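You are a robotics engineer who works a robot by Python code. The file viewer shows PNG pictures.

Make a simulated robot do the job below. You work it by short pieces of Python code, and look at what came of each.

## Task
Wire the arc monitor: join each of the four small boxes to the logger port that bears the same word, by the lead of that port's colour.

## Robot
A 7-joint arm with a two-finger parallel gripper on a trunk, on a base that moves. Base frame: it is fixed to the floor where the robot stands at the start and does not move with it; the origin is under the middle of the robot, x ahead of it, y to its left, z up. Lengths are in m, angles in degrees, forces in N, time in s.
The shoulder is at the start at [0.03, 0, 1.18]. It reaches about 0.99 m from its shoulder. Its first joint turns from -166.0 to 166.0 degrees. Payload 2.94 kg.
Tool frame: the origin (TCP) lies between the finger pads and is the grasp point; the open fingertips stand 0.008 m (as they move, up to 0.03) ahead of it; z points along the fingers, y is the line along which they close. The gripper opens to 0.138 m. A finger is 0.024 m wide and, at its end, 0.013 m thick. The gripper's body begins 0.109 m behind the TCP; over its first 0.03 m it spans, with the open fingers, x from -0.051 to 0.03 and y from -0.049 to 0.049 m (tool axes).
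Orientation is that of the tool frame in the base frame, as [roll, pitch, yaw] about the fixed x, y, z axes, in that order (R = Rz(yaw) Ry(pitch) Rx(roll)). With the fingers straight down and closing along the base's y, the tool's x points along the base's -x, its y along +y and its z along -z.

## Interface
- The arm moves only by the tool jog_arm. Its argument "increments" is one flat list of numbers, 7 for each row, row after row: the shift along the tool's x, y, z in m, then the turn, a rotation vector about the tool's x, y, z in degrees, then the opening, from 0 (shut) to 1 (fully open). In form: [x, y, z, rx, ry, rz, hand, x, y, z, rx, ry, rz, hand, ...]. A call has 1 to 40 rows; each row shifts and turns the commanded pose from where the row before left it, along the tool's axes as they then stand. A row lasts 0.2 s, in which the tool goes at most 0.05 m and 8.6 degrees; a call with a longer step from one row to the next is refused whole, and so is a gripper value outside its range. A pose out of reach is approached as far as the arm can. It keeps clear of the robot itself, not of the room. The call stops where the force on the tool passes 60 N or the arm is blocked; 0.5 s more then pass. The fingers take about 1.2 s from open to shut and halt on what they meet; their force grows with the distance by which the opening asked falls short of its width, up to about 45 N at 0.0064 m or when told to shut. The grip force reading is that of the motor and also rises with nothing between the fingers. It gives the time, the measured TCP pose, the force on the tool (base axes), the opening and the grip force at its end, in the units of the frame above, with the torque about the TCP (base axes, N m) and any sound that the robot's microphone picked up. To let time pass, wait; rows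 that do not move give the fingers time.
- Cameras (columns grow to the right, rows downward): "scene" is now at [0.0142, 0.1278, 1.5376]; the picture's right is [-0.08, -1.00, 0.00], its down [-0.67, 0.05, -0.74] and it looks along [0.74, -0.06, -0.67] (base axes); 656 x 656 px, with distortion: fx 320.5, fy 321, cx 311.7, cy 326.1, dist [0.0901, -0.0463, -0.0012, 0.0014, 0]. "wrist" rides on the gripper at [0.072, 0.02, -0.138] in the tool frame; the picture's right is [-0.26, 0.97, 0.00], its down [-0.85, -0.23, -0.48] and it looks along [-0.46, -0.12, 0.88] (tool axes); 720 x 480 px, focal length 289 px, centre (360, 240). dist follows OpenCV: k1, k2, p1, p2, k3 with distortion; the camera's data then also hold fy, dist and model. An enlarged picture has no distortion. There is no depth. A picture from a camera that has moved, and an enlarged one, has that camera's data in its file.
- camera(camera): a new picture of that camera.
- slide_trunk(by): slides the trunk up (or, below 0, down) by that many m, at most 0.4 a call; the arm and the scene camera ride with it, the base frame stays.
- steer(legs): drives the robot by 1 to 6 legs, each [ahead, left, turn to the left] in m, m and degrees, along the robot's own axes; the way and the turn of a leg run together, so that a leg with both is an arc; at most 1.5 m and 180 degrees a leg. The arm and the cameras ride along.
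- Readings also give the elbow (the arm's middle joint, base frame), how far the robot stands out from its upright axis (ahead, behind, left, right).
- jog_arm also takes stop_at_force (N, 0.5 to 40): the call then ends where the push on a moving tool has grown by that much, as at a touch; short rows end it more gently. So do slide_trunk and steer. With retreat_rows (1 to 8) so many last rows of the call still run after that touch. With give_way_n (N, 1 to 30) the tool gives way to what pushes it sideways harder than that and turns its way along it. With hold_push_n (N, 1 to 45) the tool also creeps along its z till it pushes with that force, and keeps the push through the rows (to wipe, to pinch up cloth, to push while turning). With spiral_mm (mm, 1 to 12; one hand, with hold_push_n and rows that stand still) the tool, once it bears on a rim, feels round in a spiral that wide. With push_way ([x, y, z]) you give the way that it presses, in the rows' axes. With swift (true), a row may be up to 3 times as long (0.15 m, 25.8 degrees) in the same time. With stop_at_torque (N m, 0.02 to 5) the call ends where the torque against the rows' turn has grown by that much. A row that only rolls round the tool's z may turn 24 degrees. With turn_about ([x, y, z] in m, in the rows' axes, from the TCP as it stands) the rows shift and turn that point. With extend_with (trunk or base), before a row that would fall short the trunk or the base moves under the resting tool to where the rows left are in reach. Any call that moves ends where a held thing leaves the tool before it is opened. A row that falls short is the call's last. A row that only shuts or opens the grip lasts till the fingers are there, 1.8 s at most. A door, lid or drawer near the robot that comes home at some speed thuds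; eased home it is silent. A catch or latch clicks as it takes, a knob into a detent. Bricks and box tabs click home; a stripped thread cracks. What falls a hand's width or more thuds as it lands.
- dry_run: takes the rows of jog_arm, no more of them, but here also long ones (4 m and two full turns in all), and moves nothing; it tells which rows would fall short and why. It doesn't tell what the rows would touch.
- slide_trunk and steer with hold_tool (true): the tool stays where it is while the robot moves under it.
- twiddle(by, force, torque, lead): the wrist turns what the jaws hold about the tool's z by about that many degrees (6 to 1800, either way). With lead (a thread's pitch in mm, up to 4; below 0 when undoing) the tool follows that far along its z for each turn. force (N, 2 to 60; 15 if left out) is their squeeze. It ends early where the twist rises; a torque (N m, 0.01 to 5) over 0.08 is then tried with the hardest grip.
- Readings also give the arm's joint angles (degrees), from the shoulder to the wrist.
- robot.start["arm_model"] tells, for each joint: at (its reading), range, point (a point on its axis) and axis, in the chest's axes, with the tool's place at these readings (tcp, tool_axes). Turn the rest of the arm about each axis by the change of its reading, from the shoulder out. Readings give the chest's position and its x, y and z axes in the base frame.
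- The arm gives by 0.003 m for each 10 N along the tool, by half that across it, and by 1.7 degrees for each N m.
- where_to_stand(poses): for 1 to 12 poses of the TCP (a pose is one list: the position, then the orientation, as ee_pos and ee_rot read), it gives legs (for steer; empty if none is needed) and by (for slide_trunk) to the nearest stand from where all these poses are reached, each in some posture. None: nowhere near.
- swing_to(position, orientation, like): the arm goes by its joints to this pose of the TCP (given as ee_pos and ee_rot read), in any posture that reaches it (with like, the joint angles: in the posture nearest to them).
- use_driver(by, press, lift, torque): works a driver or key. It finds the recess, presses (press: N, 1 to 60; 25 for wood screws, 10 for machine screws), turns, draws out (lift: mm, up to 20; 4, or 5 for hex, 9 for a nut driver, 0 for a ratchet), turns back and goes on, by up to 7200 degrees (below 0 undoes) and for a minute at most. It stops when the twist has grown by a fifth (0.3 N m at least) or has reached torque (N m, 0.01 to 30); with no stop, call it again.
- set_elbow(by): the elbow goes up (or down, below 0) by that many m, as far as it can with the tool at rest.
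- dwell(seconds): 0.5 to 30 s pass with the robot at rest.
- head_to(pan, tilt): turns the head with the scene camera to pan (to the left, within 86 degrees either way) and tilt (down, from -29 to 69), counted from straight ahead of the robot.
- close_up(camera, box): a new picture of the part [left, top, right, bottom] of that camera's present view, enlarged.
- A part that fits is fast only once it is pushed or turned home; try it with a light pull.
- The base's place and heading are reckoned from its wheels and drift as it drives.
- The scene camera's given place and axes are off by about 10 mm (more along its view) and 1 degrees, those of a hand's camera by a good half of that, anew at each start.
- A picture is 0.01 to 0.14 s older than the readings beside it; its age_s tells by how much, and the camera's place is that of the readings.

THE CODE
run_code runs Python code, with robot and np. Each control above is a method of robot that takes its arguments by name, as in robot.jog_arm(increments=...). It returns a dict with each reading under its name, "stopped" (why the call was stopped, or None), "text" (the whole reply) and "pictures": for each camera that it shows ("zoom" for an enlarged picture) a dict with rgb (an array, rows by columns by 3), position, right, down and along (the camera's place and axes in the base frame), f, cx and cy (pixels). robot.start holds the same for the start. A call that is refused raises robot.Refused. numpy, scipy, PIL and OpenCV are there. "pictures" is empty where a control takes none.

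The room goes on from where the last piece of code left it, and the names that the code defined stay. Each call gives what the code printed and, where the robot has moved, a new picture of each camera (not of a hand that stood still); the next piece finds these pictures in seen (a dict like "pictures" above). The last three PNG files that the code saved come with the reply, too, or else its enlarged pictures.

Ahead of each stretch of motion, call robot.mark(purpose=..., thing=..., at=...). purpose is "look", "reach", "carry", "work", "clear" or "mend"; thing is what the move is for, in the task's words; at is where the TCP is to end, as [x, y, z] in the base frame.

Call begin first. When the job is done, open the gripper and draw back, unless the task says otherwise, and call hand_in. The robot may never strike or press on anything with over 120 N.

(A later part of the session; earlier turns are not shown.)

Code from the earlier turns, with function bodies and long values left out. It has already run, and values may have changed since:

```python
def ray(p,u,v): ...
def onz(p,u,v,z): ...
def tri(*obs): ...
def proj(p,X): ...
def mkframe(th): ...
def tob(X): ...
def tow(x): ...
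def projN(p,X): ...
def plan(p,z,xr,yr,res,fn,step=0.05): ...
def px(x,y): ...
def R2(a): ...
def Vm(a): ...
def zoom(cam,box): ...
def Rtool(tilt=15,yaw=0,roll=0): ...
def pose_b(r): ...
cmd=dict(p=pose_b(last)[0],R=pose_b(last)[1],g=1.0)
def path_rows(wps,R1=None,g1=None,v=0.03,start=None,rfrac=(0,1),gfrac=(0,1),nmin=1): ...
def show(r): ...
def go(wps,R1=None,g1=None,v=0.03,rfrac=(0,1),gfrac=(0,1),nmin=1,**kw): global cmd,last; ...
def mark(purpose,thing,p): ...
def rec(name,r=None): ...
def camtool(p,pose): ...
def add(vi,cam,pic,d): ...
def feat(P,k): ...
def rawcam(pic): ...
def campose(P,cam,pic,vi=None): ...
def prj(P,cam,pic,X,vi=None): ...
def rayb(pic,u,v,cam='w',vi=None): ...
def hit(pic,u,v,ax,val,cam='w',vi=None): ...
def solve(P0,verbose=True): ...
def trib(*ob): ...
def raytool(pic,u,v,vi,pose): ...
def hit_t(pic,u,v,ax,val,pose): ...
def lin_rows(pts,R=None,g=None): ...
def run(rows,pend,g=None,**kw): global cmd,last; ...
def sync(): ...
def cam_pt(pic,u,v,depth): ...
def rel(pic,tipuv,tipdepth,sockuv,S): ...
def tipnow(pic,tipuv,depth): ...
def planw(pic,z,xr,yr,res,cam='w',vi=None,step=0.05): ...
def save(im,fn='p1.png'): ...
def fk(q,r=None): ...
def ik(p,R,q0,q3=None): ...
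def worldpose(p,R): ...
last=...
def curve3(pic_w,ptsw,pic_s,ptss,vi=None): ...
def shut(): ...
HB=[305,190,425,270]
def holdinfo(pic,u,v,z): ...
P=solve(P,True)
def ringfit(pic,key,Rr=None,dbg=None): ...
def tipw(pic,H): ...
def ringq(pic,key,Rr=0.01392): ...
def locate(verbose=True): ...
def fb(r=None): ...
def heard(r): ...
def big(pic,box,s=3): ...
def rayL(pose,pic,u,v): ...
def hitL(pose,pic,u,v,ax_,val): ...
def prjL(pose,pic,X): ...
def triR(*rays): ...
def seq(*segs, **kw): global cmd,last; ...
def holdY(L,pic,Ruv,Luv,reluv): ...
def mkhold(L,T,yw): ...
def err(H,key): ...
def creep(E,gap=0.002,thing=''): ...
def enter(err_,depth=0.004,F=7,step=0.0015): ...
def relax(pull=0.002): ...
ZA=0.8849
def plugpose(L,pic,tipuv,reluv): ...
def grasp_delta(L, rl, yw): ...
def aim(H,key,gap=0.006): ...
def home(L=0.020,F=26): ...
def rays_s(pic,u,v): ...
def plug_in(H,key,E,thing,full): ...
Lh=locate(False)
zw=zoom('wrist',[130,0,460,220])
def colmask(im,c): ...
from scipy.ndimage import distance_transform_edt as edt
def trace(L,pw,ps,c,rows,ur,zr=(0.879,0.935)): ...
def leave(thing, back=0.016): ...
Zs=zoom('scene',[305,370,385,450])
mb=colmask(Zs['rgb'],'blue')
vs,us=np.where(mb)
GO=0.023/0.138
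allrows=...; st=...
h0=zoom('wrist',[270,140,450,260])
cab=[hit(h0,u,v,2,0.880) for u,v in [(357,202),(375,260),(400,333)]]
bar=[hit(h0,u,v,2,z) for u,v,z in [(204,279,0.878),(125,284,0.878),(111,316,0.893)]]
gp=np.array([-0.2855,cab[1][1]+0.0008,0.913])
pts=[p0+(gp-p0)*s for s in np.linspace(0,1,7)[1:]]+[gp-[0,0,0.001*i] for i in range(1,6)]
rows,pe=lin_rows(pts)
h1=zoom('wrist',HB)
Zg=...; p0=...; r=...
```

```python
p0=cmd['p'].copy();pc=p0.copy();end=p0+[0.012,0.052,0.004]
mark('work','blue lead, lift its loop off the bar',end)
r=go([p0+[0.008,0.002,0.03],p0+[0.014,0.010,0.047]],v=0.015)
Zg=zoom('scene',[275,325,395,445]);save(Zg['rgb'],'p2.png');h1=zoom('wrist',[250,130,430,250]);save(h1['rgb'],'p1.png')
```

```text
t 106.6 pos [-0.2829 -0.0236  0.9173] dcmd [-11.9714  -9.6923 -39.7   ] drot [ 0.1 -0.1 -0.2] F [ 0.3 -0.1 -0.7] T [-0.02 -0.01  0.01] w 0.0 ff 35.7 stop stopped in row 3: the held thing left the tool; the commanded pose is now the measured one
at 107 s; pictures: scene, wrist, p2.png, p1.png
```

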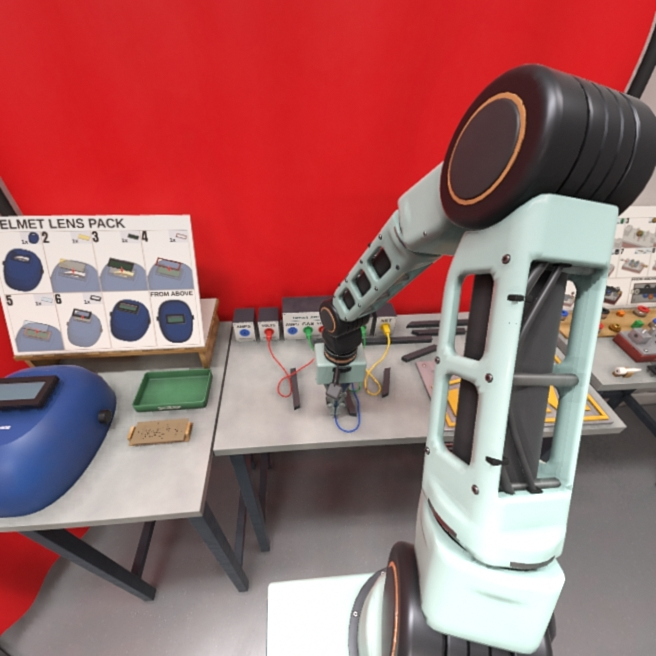

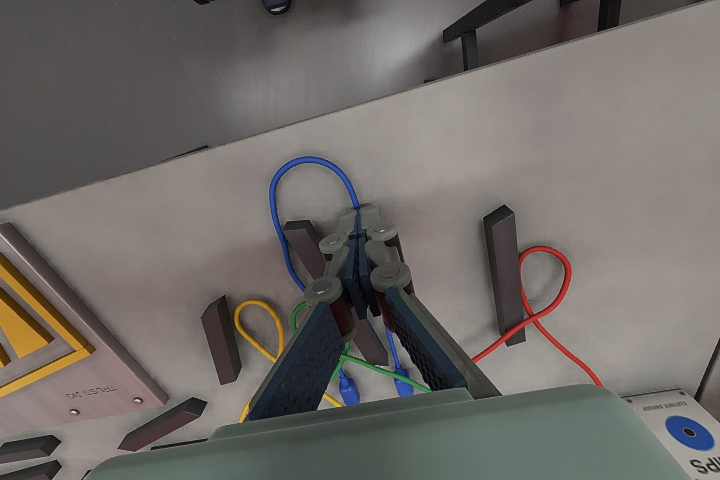

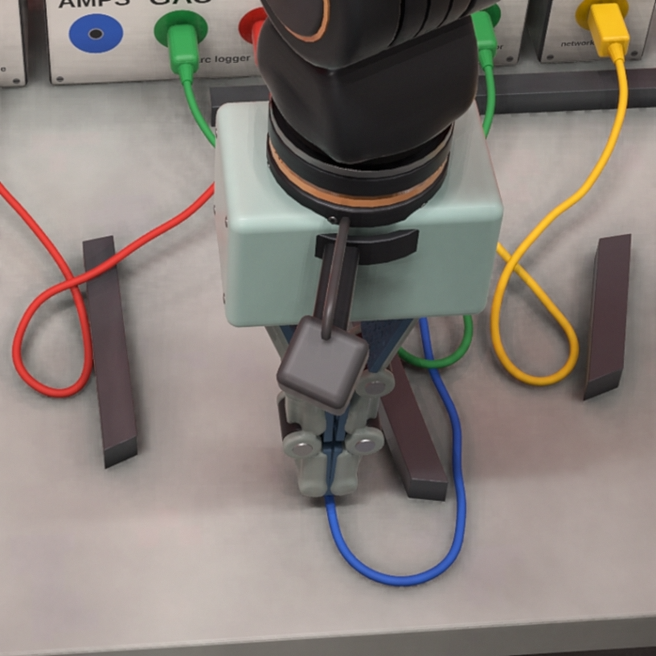

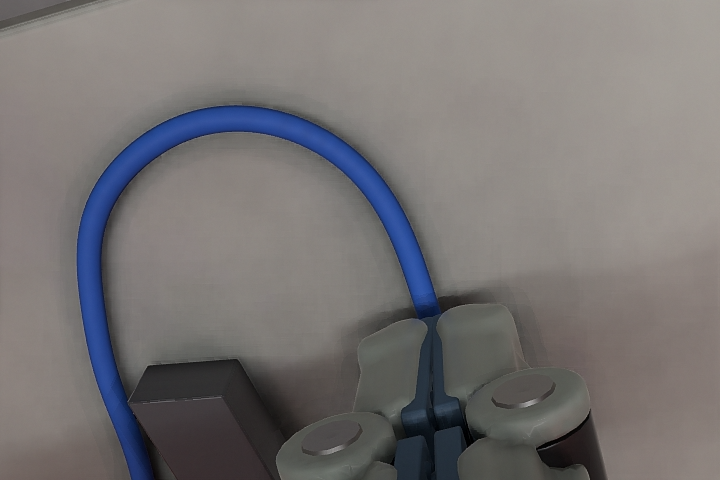

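```python
GO=0.022/0.138;sync();p0=cmd['p'].copy()
mark('reach','blue lead, plug for the AMPS port',[-0.125,-0.029,0.9125])
r=go([p0+[0.012,0,0.035],[-0.19,-0.036,0.975],[-0.122,-0.043,0.956]],Rtool(15,0),GO,v=0.03,gfrac=(0.15,0.6))
Lh=locate();h0=zoom('wrist',[280,130,460,250]);Zg=zoom('scene',[290,315,400,425]);save(h0['rgb'],'p1.png');save(Zg['rgb'],'p2.png')
```

```text
t 109.1 pos [-0.1205 -0.0417  0.9558] dcmd [ 1.5473  1.2504 -0.2   ] drot [-0.19  0.2  -0.15] F [0.6 0.  0.5] T [ 0.03  0.01 -0.03] w 0.0214 ff 0.2 stop None
locate [('bA', 106), ('bV', 99), ('lA', 120), ('lG', 98), ('lN', 73), ('bN', 92)] dx mm [0.32 0.74 0.85] deg [-0.   -0.13 -0.14] sd [0.37 0.23 0.46] res [-0.2 -0.3 -0.3  0.6  0.6 -0.1  0.2  0.1 -0.   0.1 -0.3 -0.2]
at 109 s; pictures: scene, wrist, p1.png, p2.png
```

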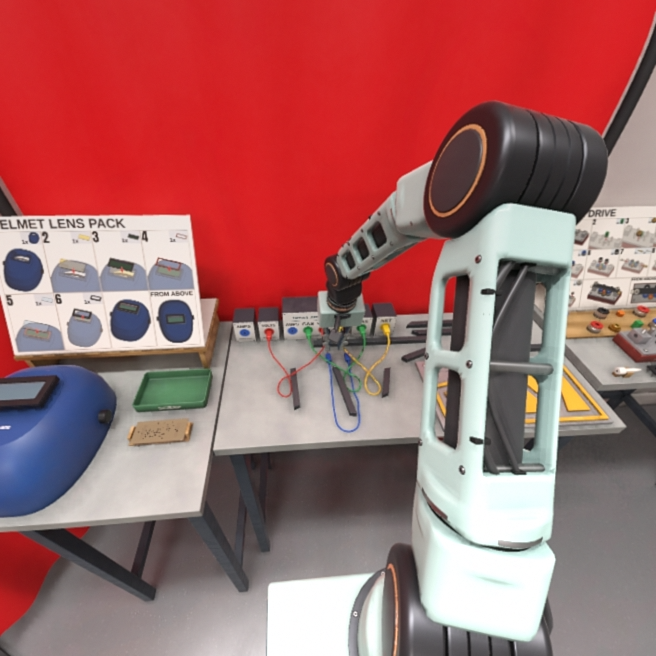

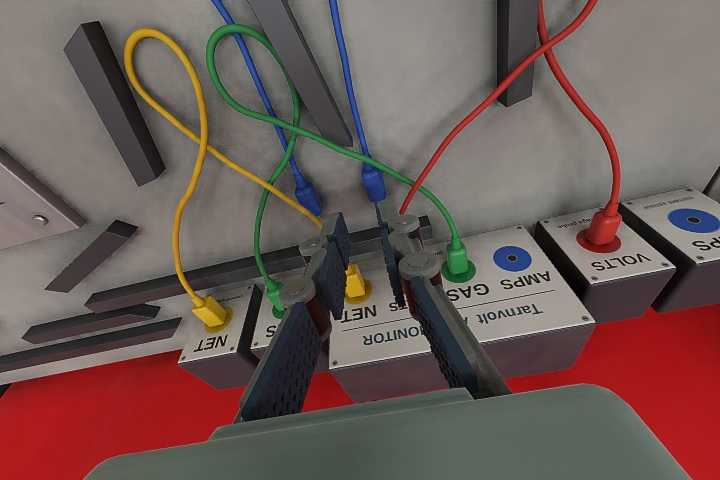

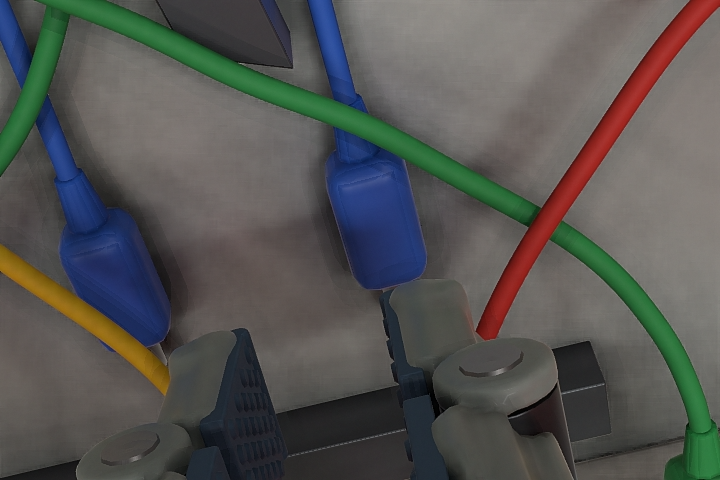

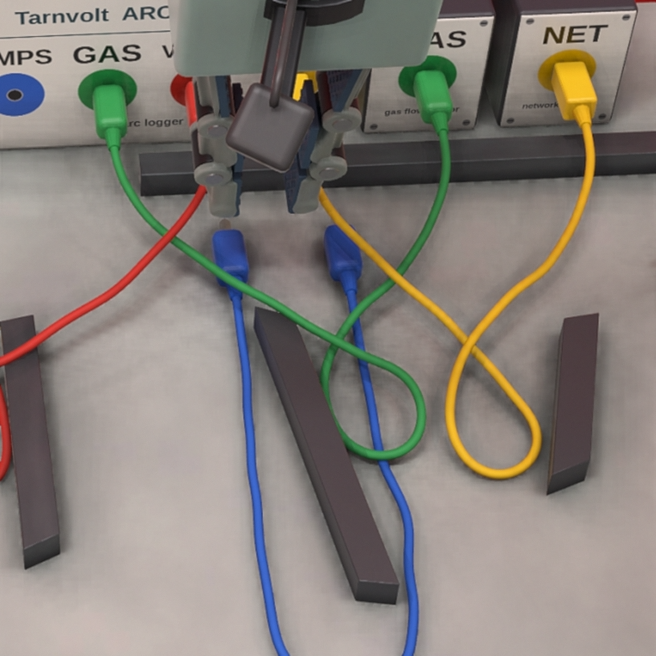

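```python
rl=hitL(Lh,h0,347,103,2,ZA);a_=hitL(Lh,h0,368,180,2,0.892);b_=hitL(Lh,h0,394,282,2,0.892)
yw=np.degrees(np.arctan2(b_[1]-rl[1],b_[0]-rl[0]));print(rl,a_,b_,yw)
print('b2 rel',hitL(Lh,h0,68,177,2,ZA))
sync();gp,Rg=grasp_delta(Lh,rl,yw);print(gp)
r=seq(dict(wps=[gp+[0.003,-0.0135,0.0155]],R1=Rg,v=0.012),dict(wps=[gp+[0.002,-0.002,0.0145],gp+[0.001,0,0.009],gp+[0,0,0.0005]],v=0.005))
h0=zoom('wrist',[290,170,440,270]);save(h0['rgb'],'p1.png')
```

```text
[-0.1341 -0.029   0.8849] [-0.1224 -0.0287  0.892 ] [-0.0998 -0.029   0.892 ] -0.008896699501105726
b2 rel [-0.1348 -0.0808  0.8849]
dyaw 0.17 delta [-0.0039  0.0123 -0.0426]
[-0.1243 -0.0295  0.9132]
t 111.4 pos [-0.1253 -0.0299  0.9134] dcmd [-0.9797 -0.4318 -0.2621] drot [-0.1   0.2   0.11] F [-0.1 -0.9 -0.7] T [0.   0.04 0.02] w 0.0214 ff 0.0 stop None
at 111 s; pictures: scene, wrist, p1.png
```

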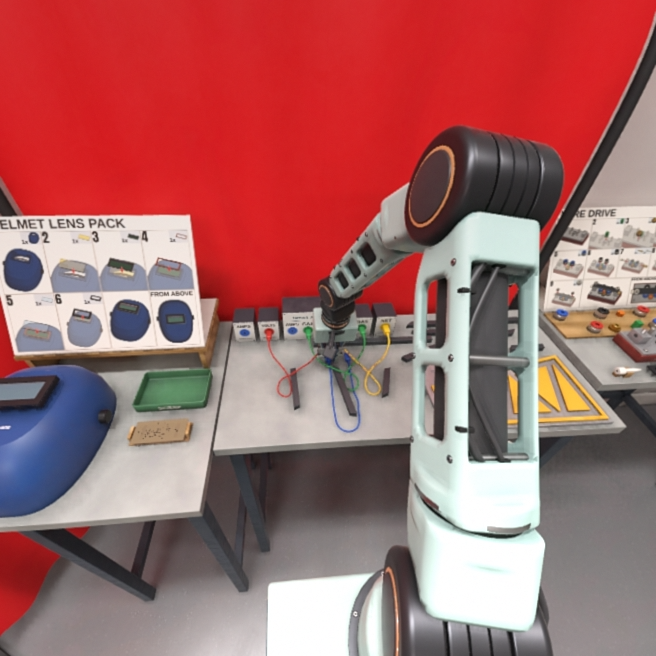

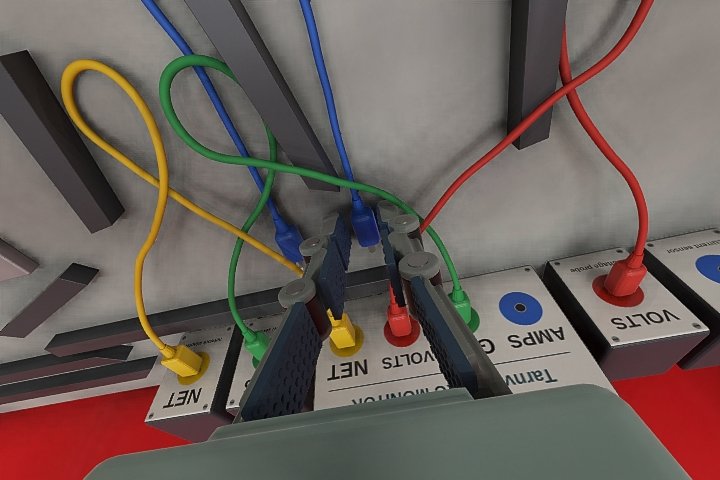

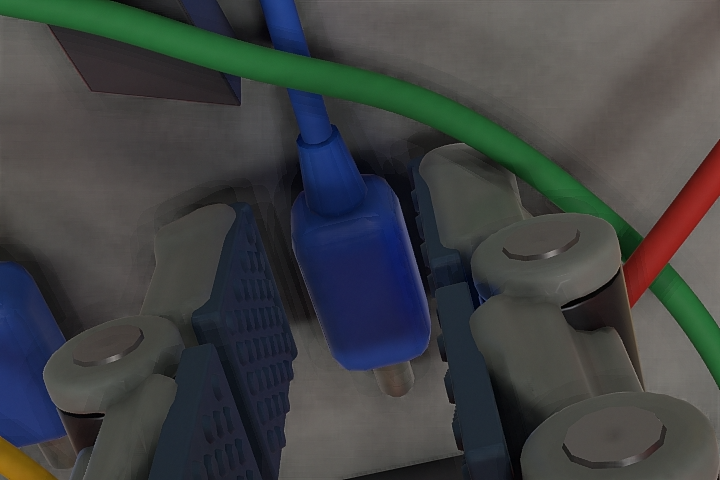

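```python
r=shut();h1=zoom('wrist',HB);Lg=locate();save(h1['rgb'],'p1.png')
```

```text
t 112.1 pos [-0.1253 -0.0299  0.9134] dcmd [-0.9797 -0.4318 -0.2621] drot [-0.1   0.2   0.11] F [1.  0.  0.2] T [-0.02  0.02  0.02] w 0.0153 ff 44.6 stop None
locate [('bV', 93), ('lA', 120), ('lG', 44), ('lV', 61), ('lN', 79), ('bN', 89)] dx mm [-0.38  1.12  0.21] deg [ 0.04 -0.   -0.14] sd [0.27 0.3  0.43] res [-0.5  0.3  0.7 -0.2 -0.1  0.   0.2 -0.2 -0.   0.1 -0.3 -0.1]
at 112 s; pictures: scene, wrist, p1.png
```

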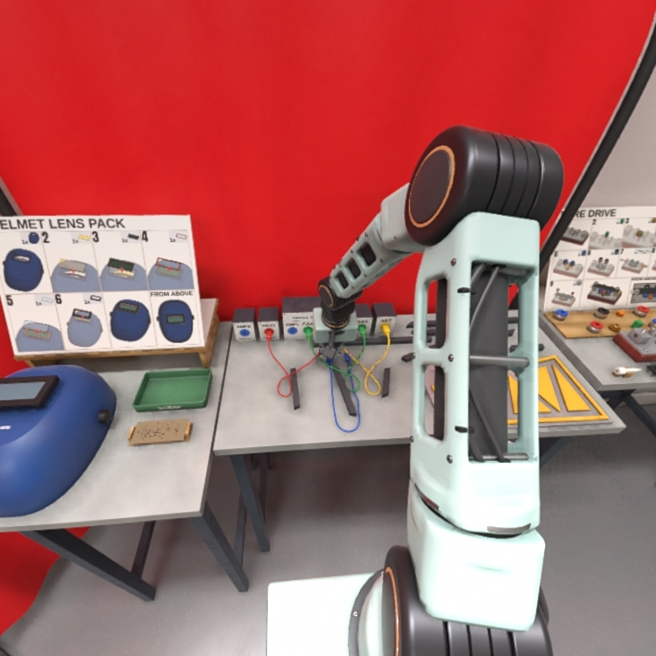

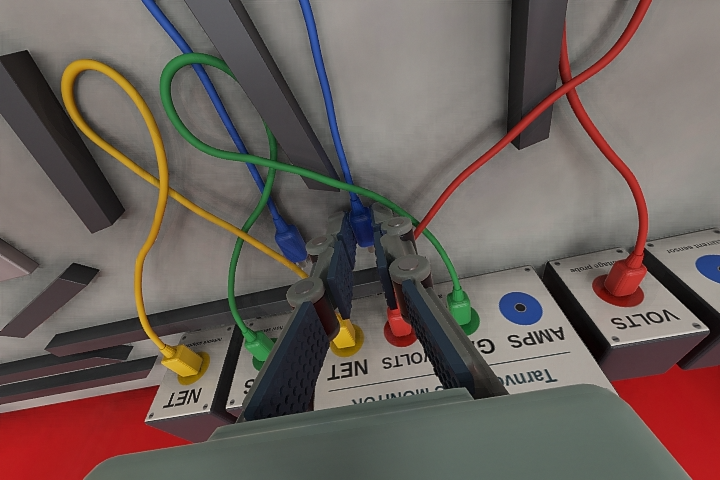

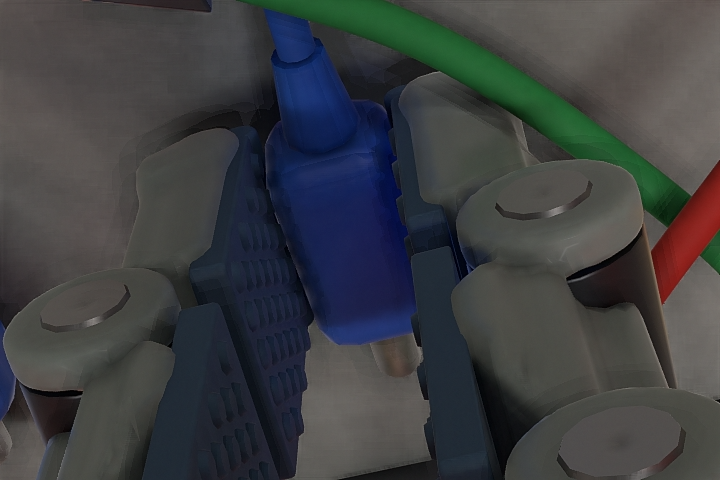

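```python
T,rl,yw=plugpose(Lg,h1,(399,363),(297,52));H=mkhold(Lg,T,yw)
tgt,Rn=aim(H,'lA');print(tgt)
mark('carry','blue lead, plug to the AMPS port',tgt+[0.014,0,0])
sync();p0=cmd['p'].copy()
r=go([p0+[-0.002,-0.004,0.03],[-0.133,-0.03,1.025]],Rtool(38,0),v=0.02,rfrac=(0.2,1))
Zg=zoom('scene',[262,290,422,450]);save(Zg['rgb'],'p1.png')
```

```text
tip [-0.0883 -0.0302  0.8849] rel [-0.1345 -0.0301  0.8849] len 0.0462 yaw -0.13
[-0.0706  0.0655  0.9442]
t 114.1 pos [-0.1341 -0.0298  1.0269] dcmd [-1.1183  0.1525  1.9   ] drot [-0.16  0.4   0.08] F [-0.4 -0.1 -0.4] T [-0.02  0.03 -0.01] w 0.0153 ff 44.5 stop None
at 114 s; pictures: scene, wrist, p1.png
```

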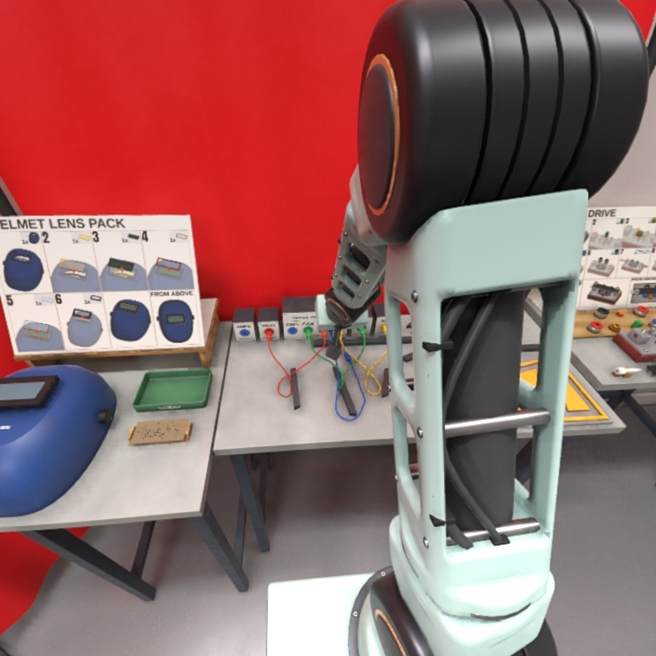

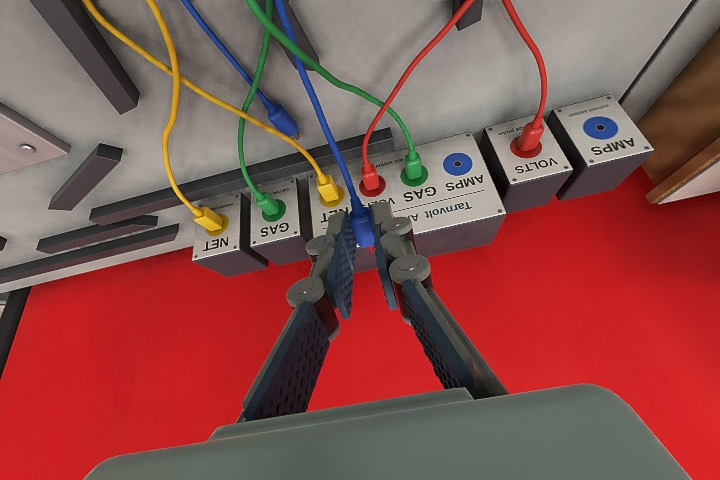

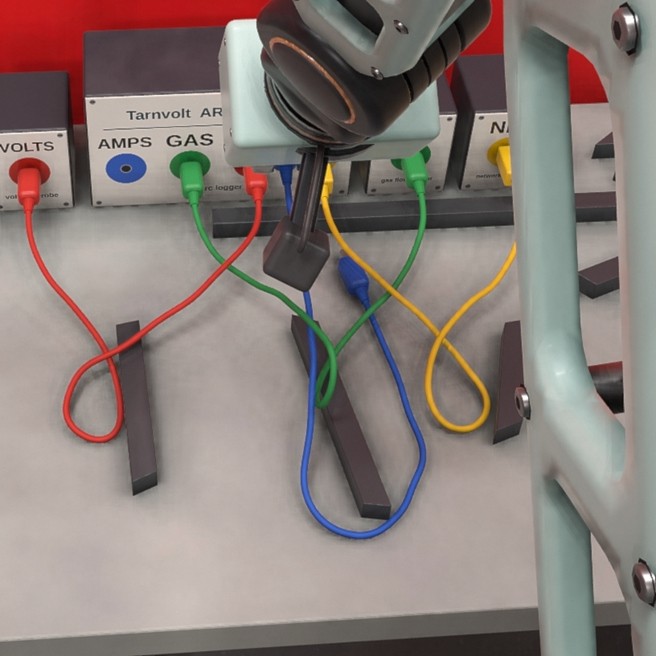

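```python
Zu=zoom('scene',[320,375,380,435]);Zv=zoom('scene',[315,335,385,405]);save(Zu['rgb'],'p1.png');save(Zv['rgb'],'p2.png')
print(last['joint angles'])
Zs=zoom('scene',[222,270,422,470]);save(planw(Zs,0.882,(-0.37,0.0),(-0.3,0.26),0.0006,'s'),'p3.png')
```

```text
[-17.1, 19.2, -15.0, 126.5, -37.0, -3.4, 42.1]
at 114 s; pictures: p1.png, p2.png, p3.png
```

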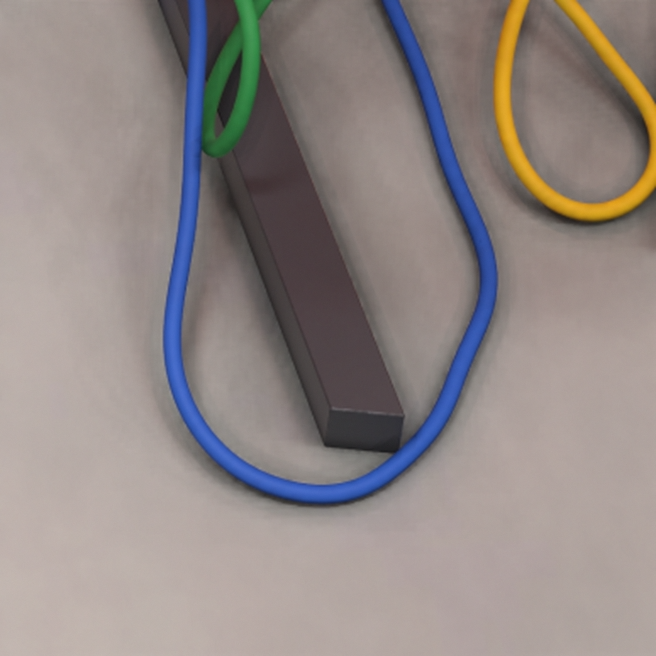

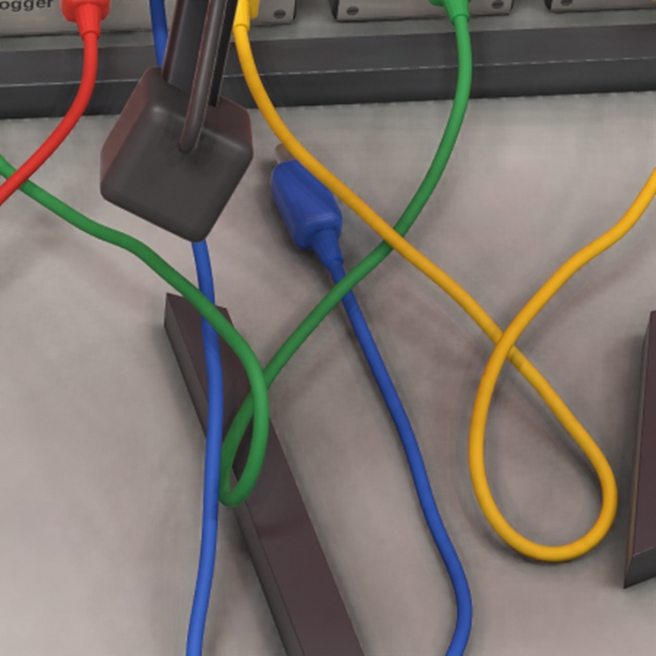

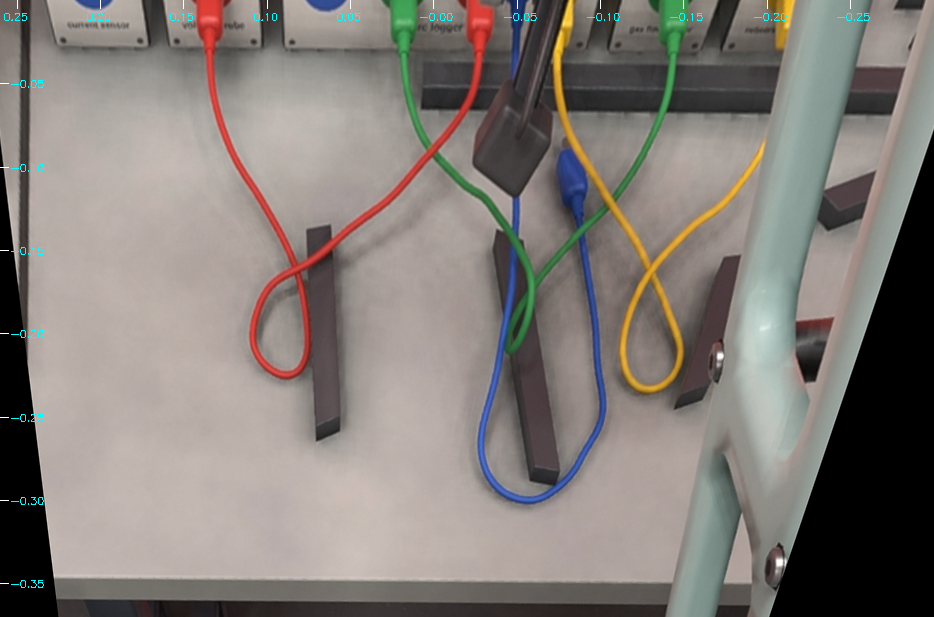

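```python
r=go([[-0.127,0.015,1.022],[-0.11,0.056,0.985],tgt+[-0.016,0,0.007],tgt],Rn,v=0.018,rfrac=(0,0.7))
print(last['joint angles'])
E=err(H,'lA');h2=zoom('wrist',HB);Zs=zoom('scene',[222,270,422,470]);save(h2['rgb'],'p1.png');save(Zs['rgb'],'p2.png')
```

```text
t 116.9 pos [-0.0709  0.0632  0.9443] dcmd [-0.3218 -2.2935  0.1407] drot [ 0.19 -0.1   0.11] F [ 0.3 -0.2 -0.7] T [-0.05  0.02 -0.03] w 0.0153 ff 45.0 stop None
[-0.6, 43.5, 17.0, 90.9, -26.3, 34.6, 32.0]
locate [('bA', 120), ('bV', 96), ('lA', 51), ('lV', 93), ('lN', 90), ('bG', 96), ('bN', 92)] dx mm [ 0.75  0.   -0.72] deg [-0.02 -0.   -0.08] sd [0.34 0.19 0.35] res [-0.2 -0.4  0.   0.8  0.5 -0.2  0.1  0.1  0.1  0.1 -0.   0.1 -0.1 -0.4]
err mm [-6.39 -0.74 -0.15] yaw -0.69 pitch up 0.21 roll 0.23
at 117 s; pictures: scene, wrist, p1.png, p2.png
```

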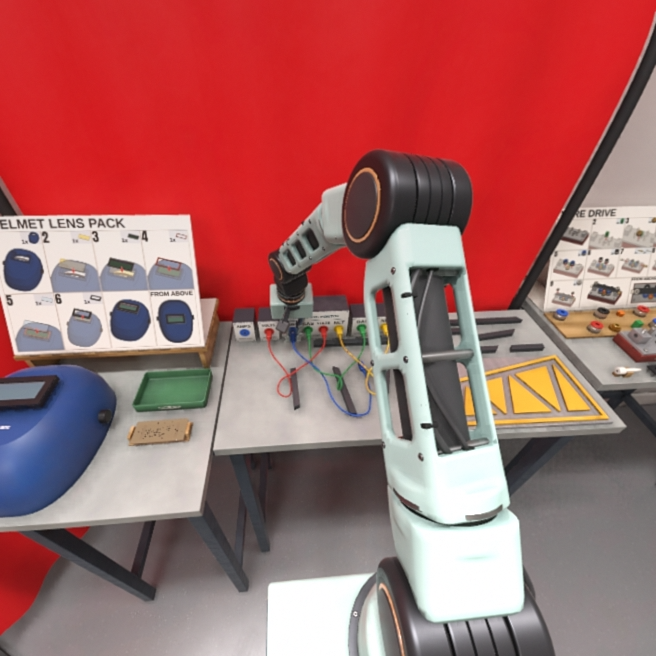

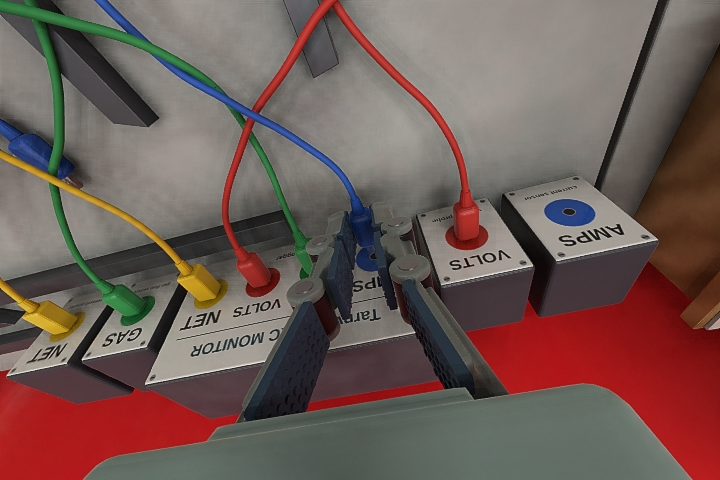

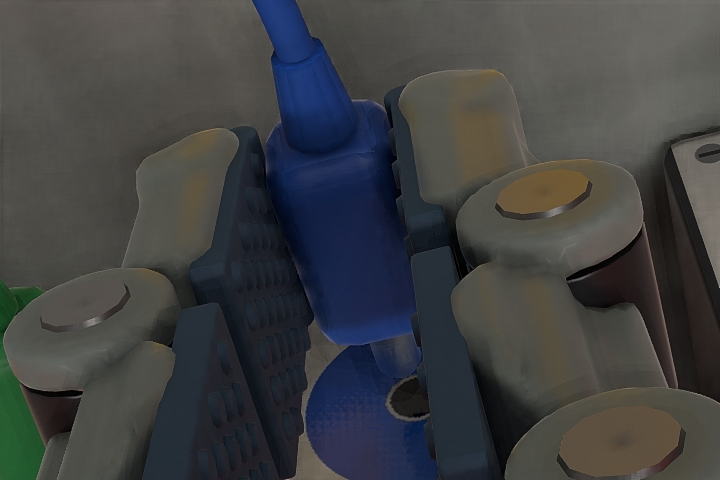

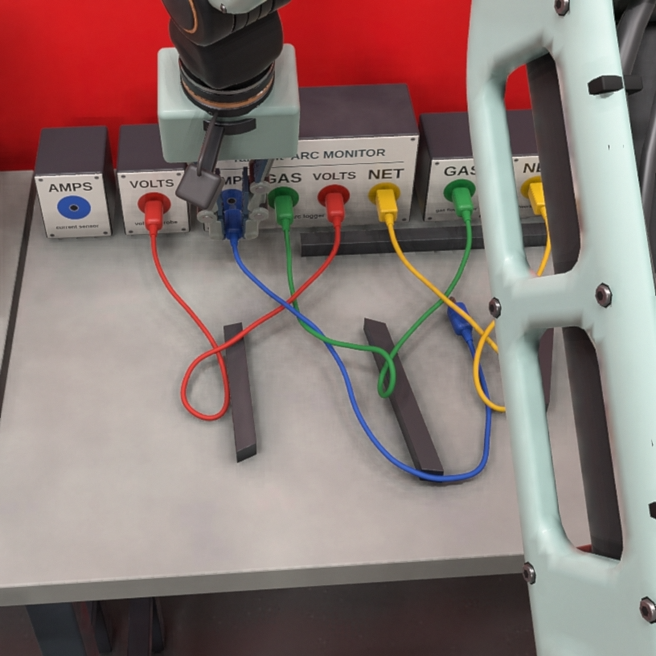

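```python
r,E=plug_in(H,'lA',E,'blue lead, push the plug into the AMPS port',0.0082)
Zs=zoom('scene',[222,270,422,470]);save(Zs['rgb'],'p3.png')
```

```text
t 118.9 pos [-0.0628  0.0654  0.9453] dcmd [-3.6411 -0.6915  0.9883] drot [ 0.    0.3  -0.14] F [-6.8 -3.   0.9] T [-0.03  0.17 -0.07] w 0.0153 ff 45.3 stop None
locate [('bA', 120), ('bV', 97), ('lV', 96), ('lN', 94), ('bG', 98), ('bN', 95)] dx mm [0.19 1.38 0.69] deg [ 0.01 -0.07 -0.02] sd [0.34 0.18 0.33] res [-0.1 -0.5  0.3  0.7  0.2  0.   0.2  0.  -0.1  0.2 -0.2 -0.4]
err mm [ 2.15 -0.14  0.34] yaw -0.83 pitch up -0.06 roll 0.12
t 120.9 pos [-0.0573  0.0662  0.9458] dcmd [-12.2852   1.0776   0.4883] drot [0.1  1.1  0.08] F [-22.5  -1.4   4.6] T [-0.03  0.35 -0.02] w 0.0153 ff 44.5 stop None
   > heard: snap
locate [('bA', 120), ('bV', 98), ('lG', 43), ('lV', 97), ('lN', 93), ('bG', 97), ('bN', 94)] dx mm [0.02 0.67 1.54] deg [ 0.02 -0.1  -0.02] sd [0.37 0.17 0.33] res [-0.  -0.4  0.1  0.8  0.3 -0.2  0.1  0.  -0.   0.  -0.1  0.3 -0.1 -0.4]
err mm [ 7.96 -0.17  0.27] yaw -0.69 pitch up -0.92 roll 0.1
t 121.9 pos [-0.0577  0.0648  0.9444] dcmd [ 1.8385 -0.4148  0.0883] drot [ 0.19 -0.3   0.11] F [ 3.1 -0.4 -1.5] T [-0.01 -0.05  0.01] w 0.0153 ff 44.8 stop None
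locate [('bA', 120), ('bV', 97), ('lG', 43), ('lV', 94), ('lN', 91), ('bG', 94), ('bN', 90)] dx mm [-0.01  0.55  0.71] deg [ 0.02 -0.05 -0.13] sd [0.34 0.17 0.32] res [-0.1 -0.4  0.2  0.8  0.2 -0.1  0.1  0.1  0.   0.1 -0.1  0.2 -0.2 -0.4]
err mm [ 7.95 -0.19  0.39] yaw -0.75 pitch up 0.54 roll 0.28
at 122 s; pictures: scene, wrist, p1.png, p2.png, p3.png
```

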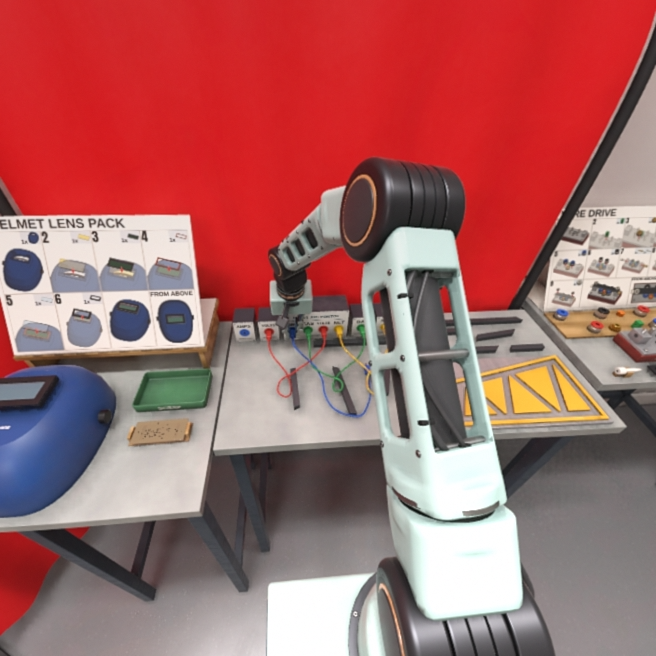

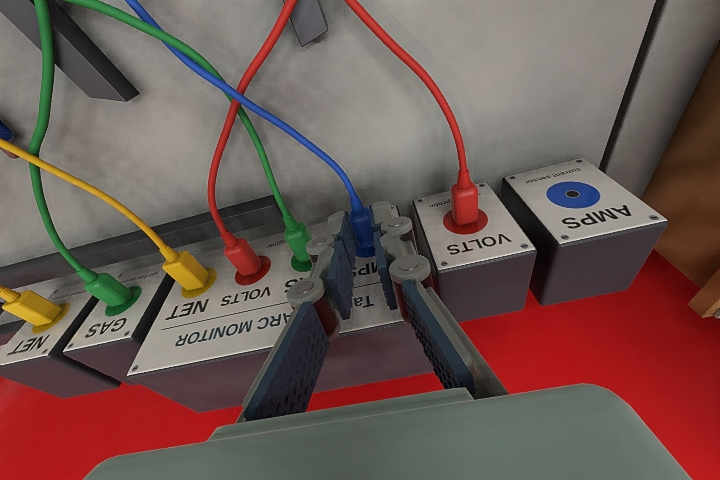

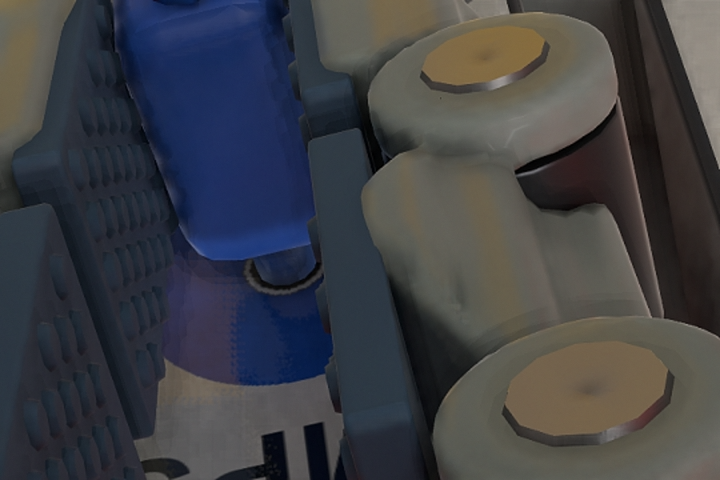

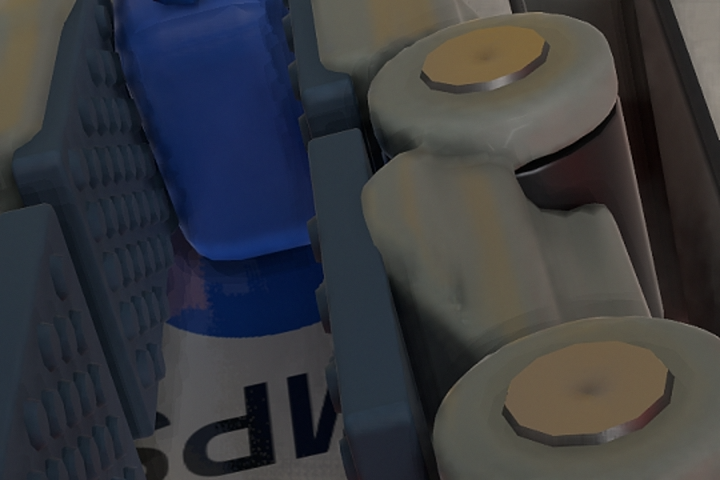

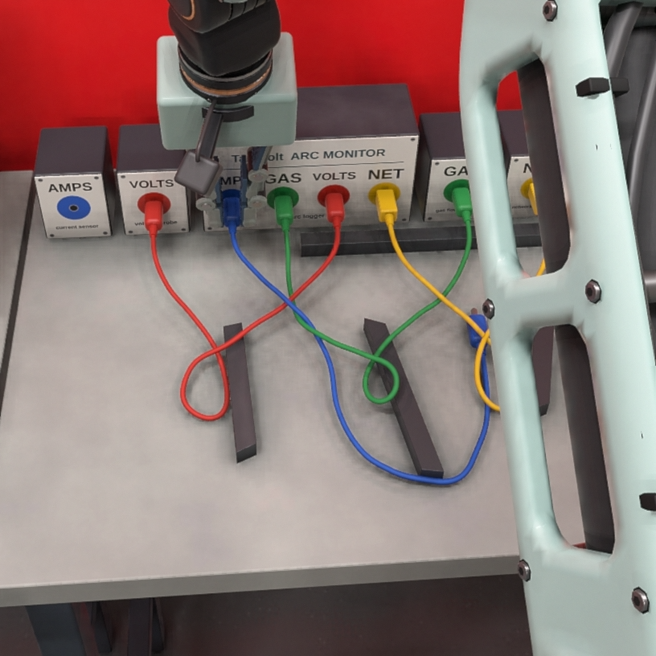

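```python
GO=0.023/0.138
r=leave('blue lead, plug in the AMPS port')
mark('reach','blue lead, plug for the AMPS box',[-0.165,-0.12,0.9125])
r=go([[-0.11,0.0,1.005],[-0.15,-0.085,0.995],[-0.158,-0.10,0.975]],Rtool(15,0),v=0.03)
Lh=locate();zw=zoom('wrist',[200,60,470,240]);Zg=zoom('scene',[315,335,415,435]);save(zw['rgb'],'p1.png');save(Zg['rgb'],'p2.png')
```

```text
t 123.3 pos [-0.0767  0.0649  0.9859] dcmd [-1.161  -0.3735  1.5883] drot [0.1  0.1  0.08] F [-0.9 -0.2  0. ] T [-0.01 -0.   -0.03] w 0.0228 ff 0.1 stop None
t 125.6 pos [-0.1587 -0.1001  0.9745] dcmd [-0.7323 -0.1335 -0.5   ] drot [-0.1  -0.1  -0.23] F [-0.1 -0.2  0.3] T [-0.   -0.04 -0.02] w 0.0228 ff 0.1 stop None
locate [('bV', 98), ('lA', 98), ('lG', 96), ('lV', 97), ('bG', 96)] dx mm [0.27 0.16 0.38] deg [ 0.   -0.09 -0.18] sd [0.43 0.44 0.5 ] res [-0.5  0.3  0.5 -0.1  0.3 -0.1  0.2 -0.1 -0.4  0. ]
at 126 s; pictures: scene, wrist, p1.png, p2.png
```

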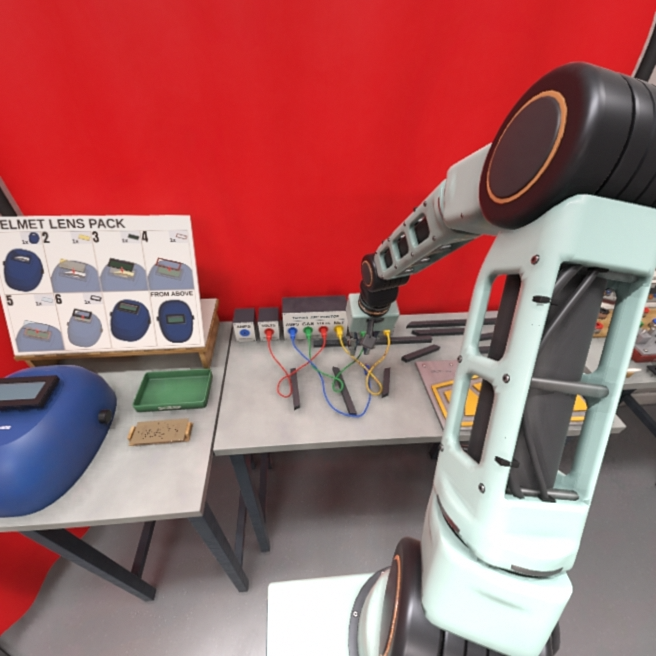

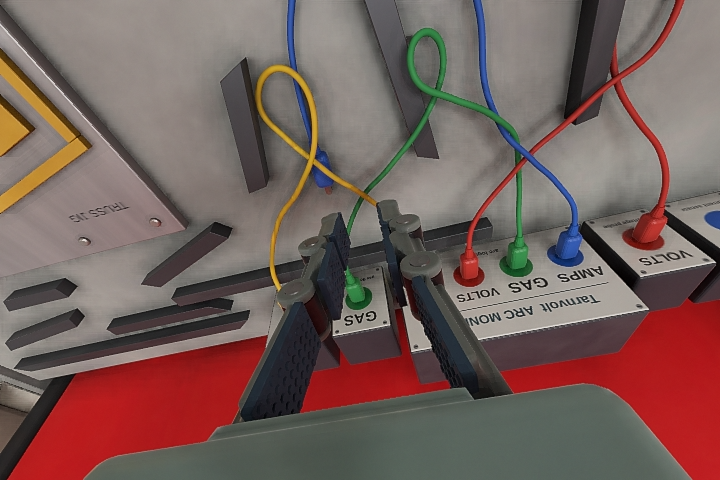

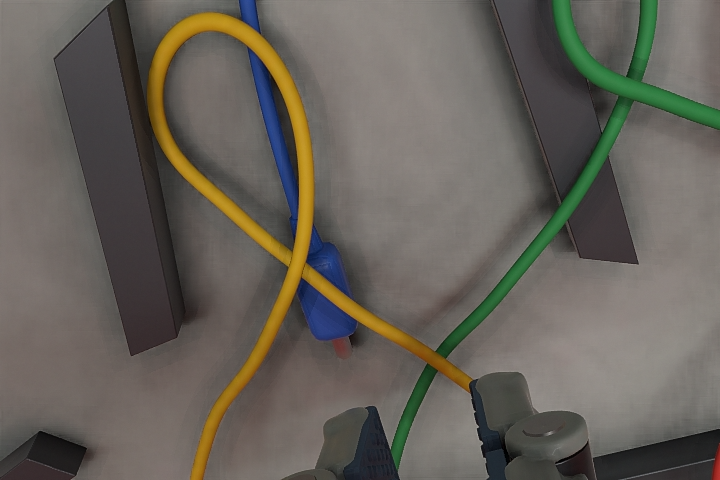

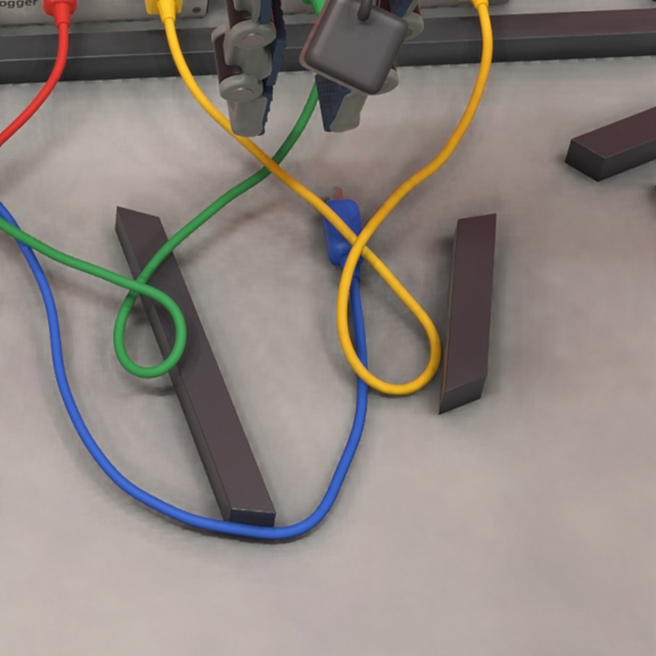

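```python
z6=zoom('wrist',[265,130,385,210]);save(z6['rgb'],'p1.png')
T,rl,yw=plugpose(Lh,zw,(343,350),(297,220))
cy=trace(Lh,zw,Zg,'yellow',range(460,10,-30),(0,480))
cg=trace(Lh,zw,Zg,'green',range(460,100,-50),(380,720))
print('short bar',[hitL(Lh,zw,u,v,2,z) for u,v,z in [(131,355,0.893),(177,337,0.893),(185,318,0.878),(140,75,0.878),(55,59,0.893)]])
print('blue bar',[hitL(Lh,zw,u,v,2,z) for u,v,z in [(580,258,0.893),(638,264,0.893)]])
print('b2 strand',[hitL(Lh,zw,u,v,2,z) for u,v,z in [(285,180,0.883),(265,100,0.881),(248,10,0.88)]])
save(planw(Zg,0.895,(-0.33,-0.05),(-0.23,0.03),0.0004,'s',step=0.02),'p2.png')
```

```text
tip [-0.1397 -0.127   0.8849] rel [-0.1832 -0.125   0.8849] len 0.0435 yaw -2.56
yellow 200 460 [-0.1268 -0.1784  0.9048] 5.0 zspan 3.9
yellow 209 430 [-0.1365 -0.1707  0.9042] 5.0 zspan 3.9
yellow 224 400 [-0.1447 -0.1621  0.903 ] 5.0 zspan 4.2
yellow 248 370 [-0.1521 -0.1514  0.9024] 5.0 zspan 6.0
yellow 448 370 [-0.1371 -0.0952  0.9063] 5.0 zspan 3.0
yellow 265 340 [-0.1595 -0.1429  0.9015] 5.4 zspan 4.8
yellow 404 340 [-0.149  -0.1051  0.9036] 5.0 zspan 3.9
yellow 279 310 [-0.1667 -0.1357  0.9006] 5.4 zspan 6.6
yellow 355 310 [-0.1607 -0.1156  0.9009] 5.0 zspan 5.1
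yellow 291 280 [-0.1732 -0.1297  0.8985] 5.0 zspan 4.8
yellow 316 280 [-0.171  -0.1234  0.8979] 5.0 zspan 4.5
yellow 287 250 [-0.1843 -0.126   0.9045] 5.0 zspan 19.8
yellow 242 220 [-0.1898 -0.1375  0.891 ] 5.4 zspan 3.3
yellow 305 220 [-0.1862 -0.121   0.894 ] 5.0 zspan 4.8
yellow 209 190 [-0.1989 -0.1431  0.8886] 5.4 zspan 4.2
yellow 306 190 [-0.194  -0.1175  0.8952] 5.8 zspan 5.4
yellow 178 160 [-0.2075 -0.1478  0.8865] 5.7 zspan 9.0
yellow 304 160 [-0.1987 -0.1167  0.8874] 6.0 zspan 16.8
yellow 160 130 [-0.2171 -0.1461  0.8937] 6.0 zspan 21.3
yellow 300 130 [-0.2097 -0.1127  0.9006] 6.0 zspan 20.1
yellow 155 100 [-0.2208 -0.1485  0.8802] 6.1 zspan 42.9
yellow 291 100 [-0.2139 -0.1139  0.8907] 6.0 zspan 46.5
yellow 158 70 [-0.2267 -0.1445  0.8799] 5.7 zspan 1.8
yellow 277 70 [-0.221  -0.1145  0.8907] 5.8 zspan 4.2
yellow 173 40 [-0.2317 -0.1378  0.8799] 5.4 zspan 1.5
yellow 252 40 [-0.2274 -0.1186  0.8853] 5.0 zspan 2.4
green 397 460 [-0.1271 -0.1145  0.9282] 4.1 zspan 16.2
green 410 410 [-0.1159 -0.1123  0.8919] 4.1 zspan 37.2
green 483 310 [-0.1523 -0.0814  0.9045] 4.2 zspan 13.5
green 525 260 [-0.1639 -0.0675  0.9051] 4.2 zspan 27.6
green 564 210 [-0.1725 -0.0551  0.9012] 5.0 zspan 37.8
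green 596 160 [-0.1794 -0.0443  0.8931] 5.0 zspan 18.3
green 620 110 [-0.1923 -0.0383  0.8994] 7.6 zspan 2.1
green 692 110 [-0.1903 -0.0237  0.9066] 4.5 zspan 1.5
short bar [array([-0.1618, -0.1854,  0.893 ]), array([-0.1634, -0.1698,  0.893 ]), array([-0.1611, -0.1711,  0.878 ]), array([-0.2266, -0.1499,  0.878 ]), array([-0.2375, -0.1615,  0.893 ])]
blue bar [array([-0.1534, -0.0518,  0.893 ]), array([-0.1467, -0.0361,  0.893 ])]
b2 strand [array([-0.1938, -0.1244,  0.883 ]), array([-0.2133, -0.122 ,  0.881 ]), array([-0.2326, -0.1181,  0.88  ])]
at 126 s; pictures: p1.png, p2.png
```

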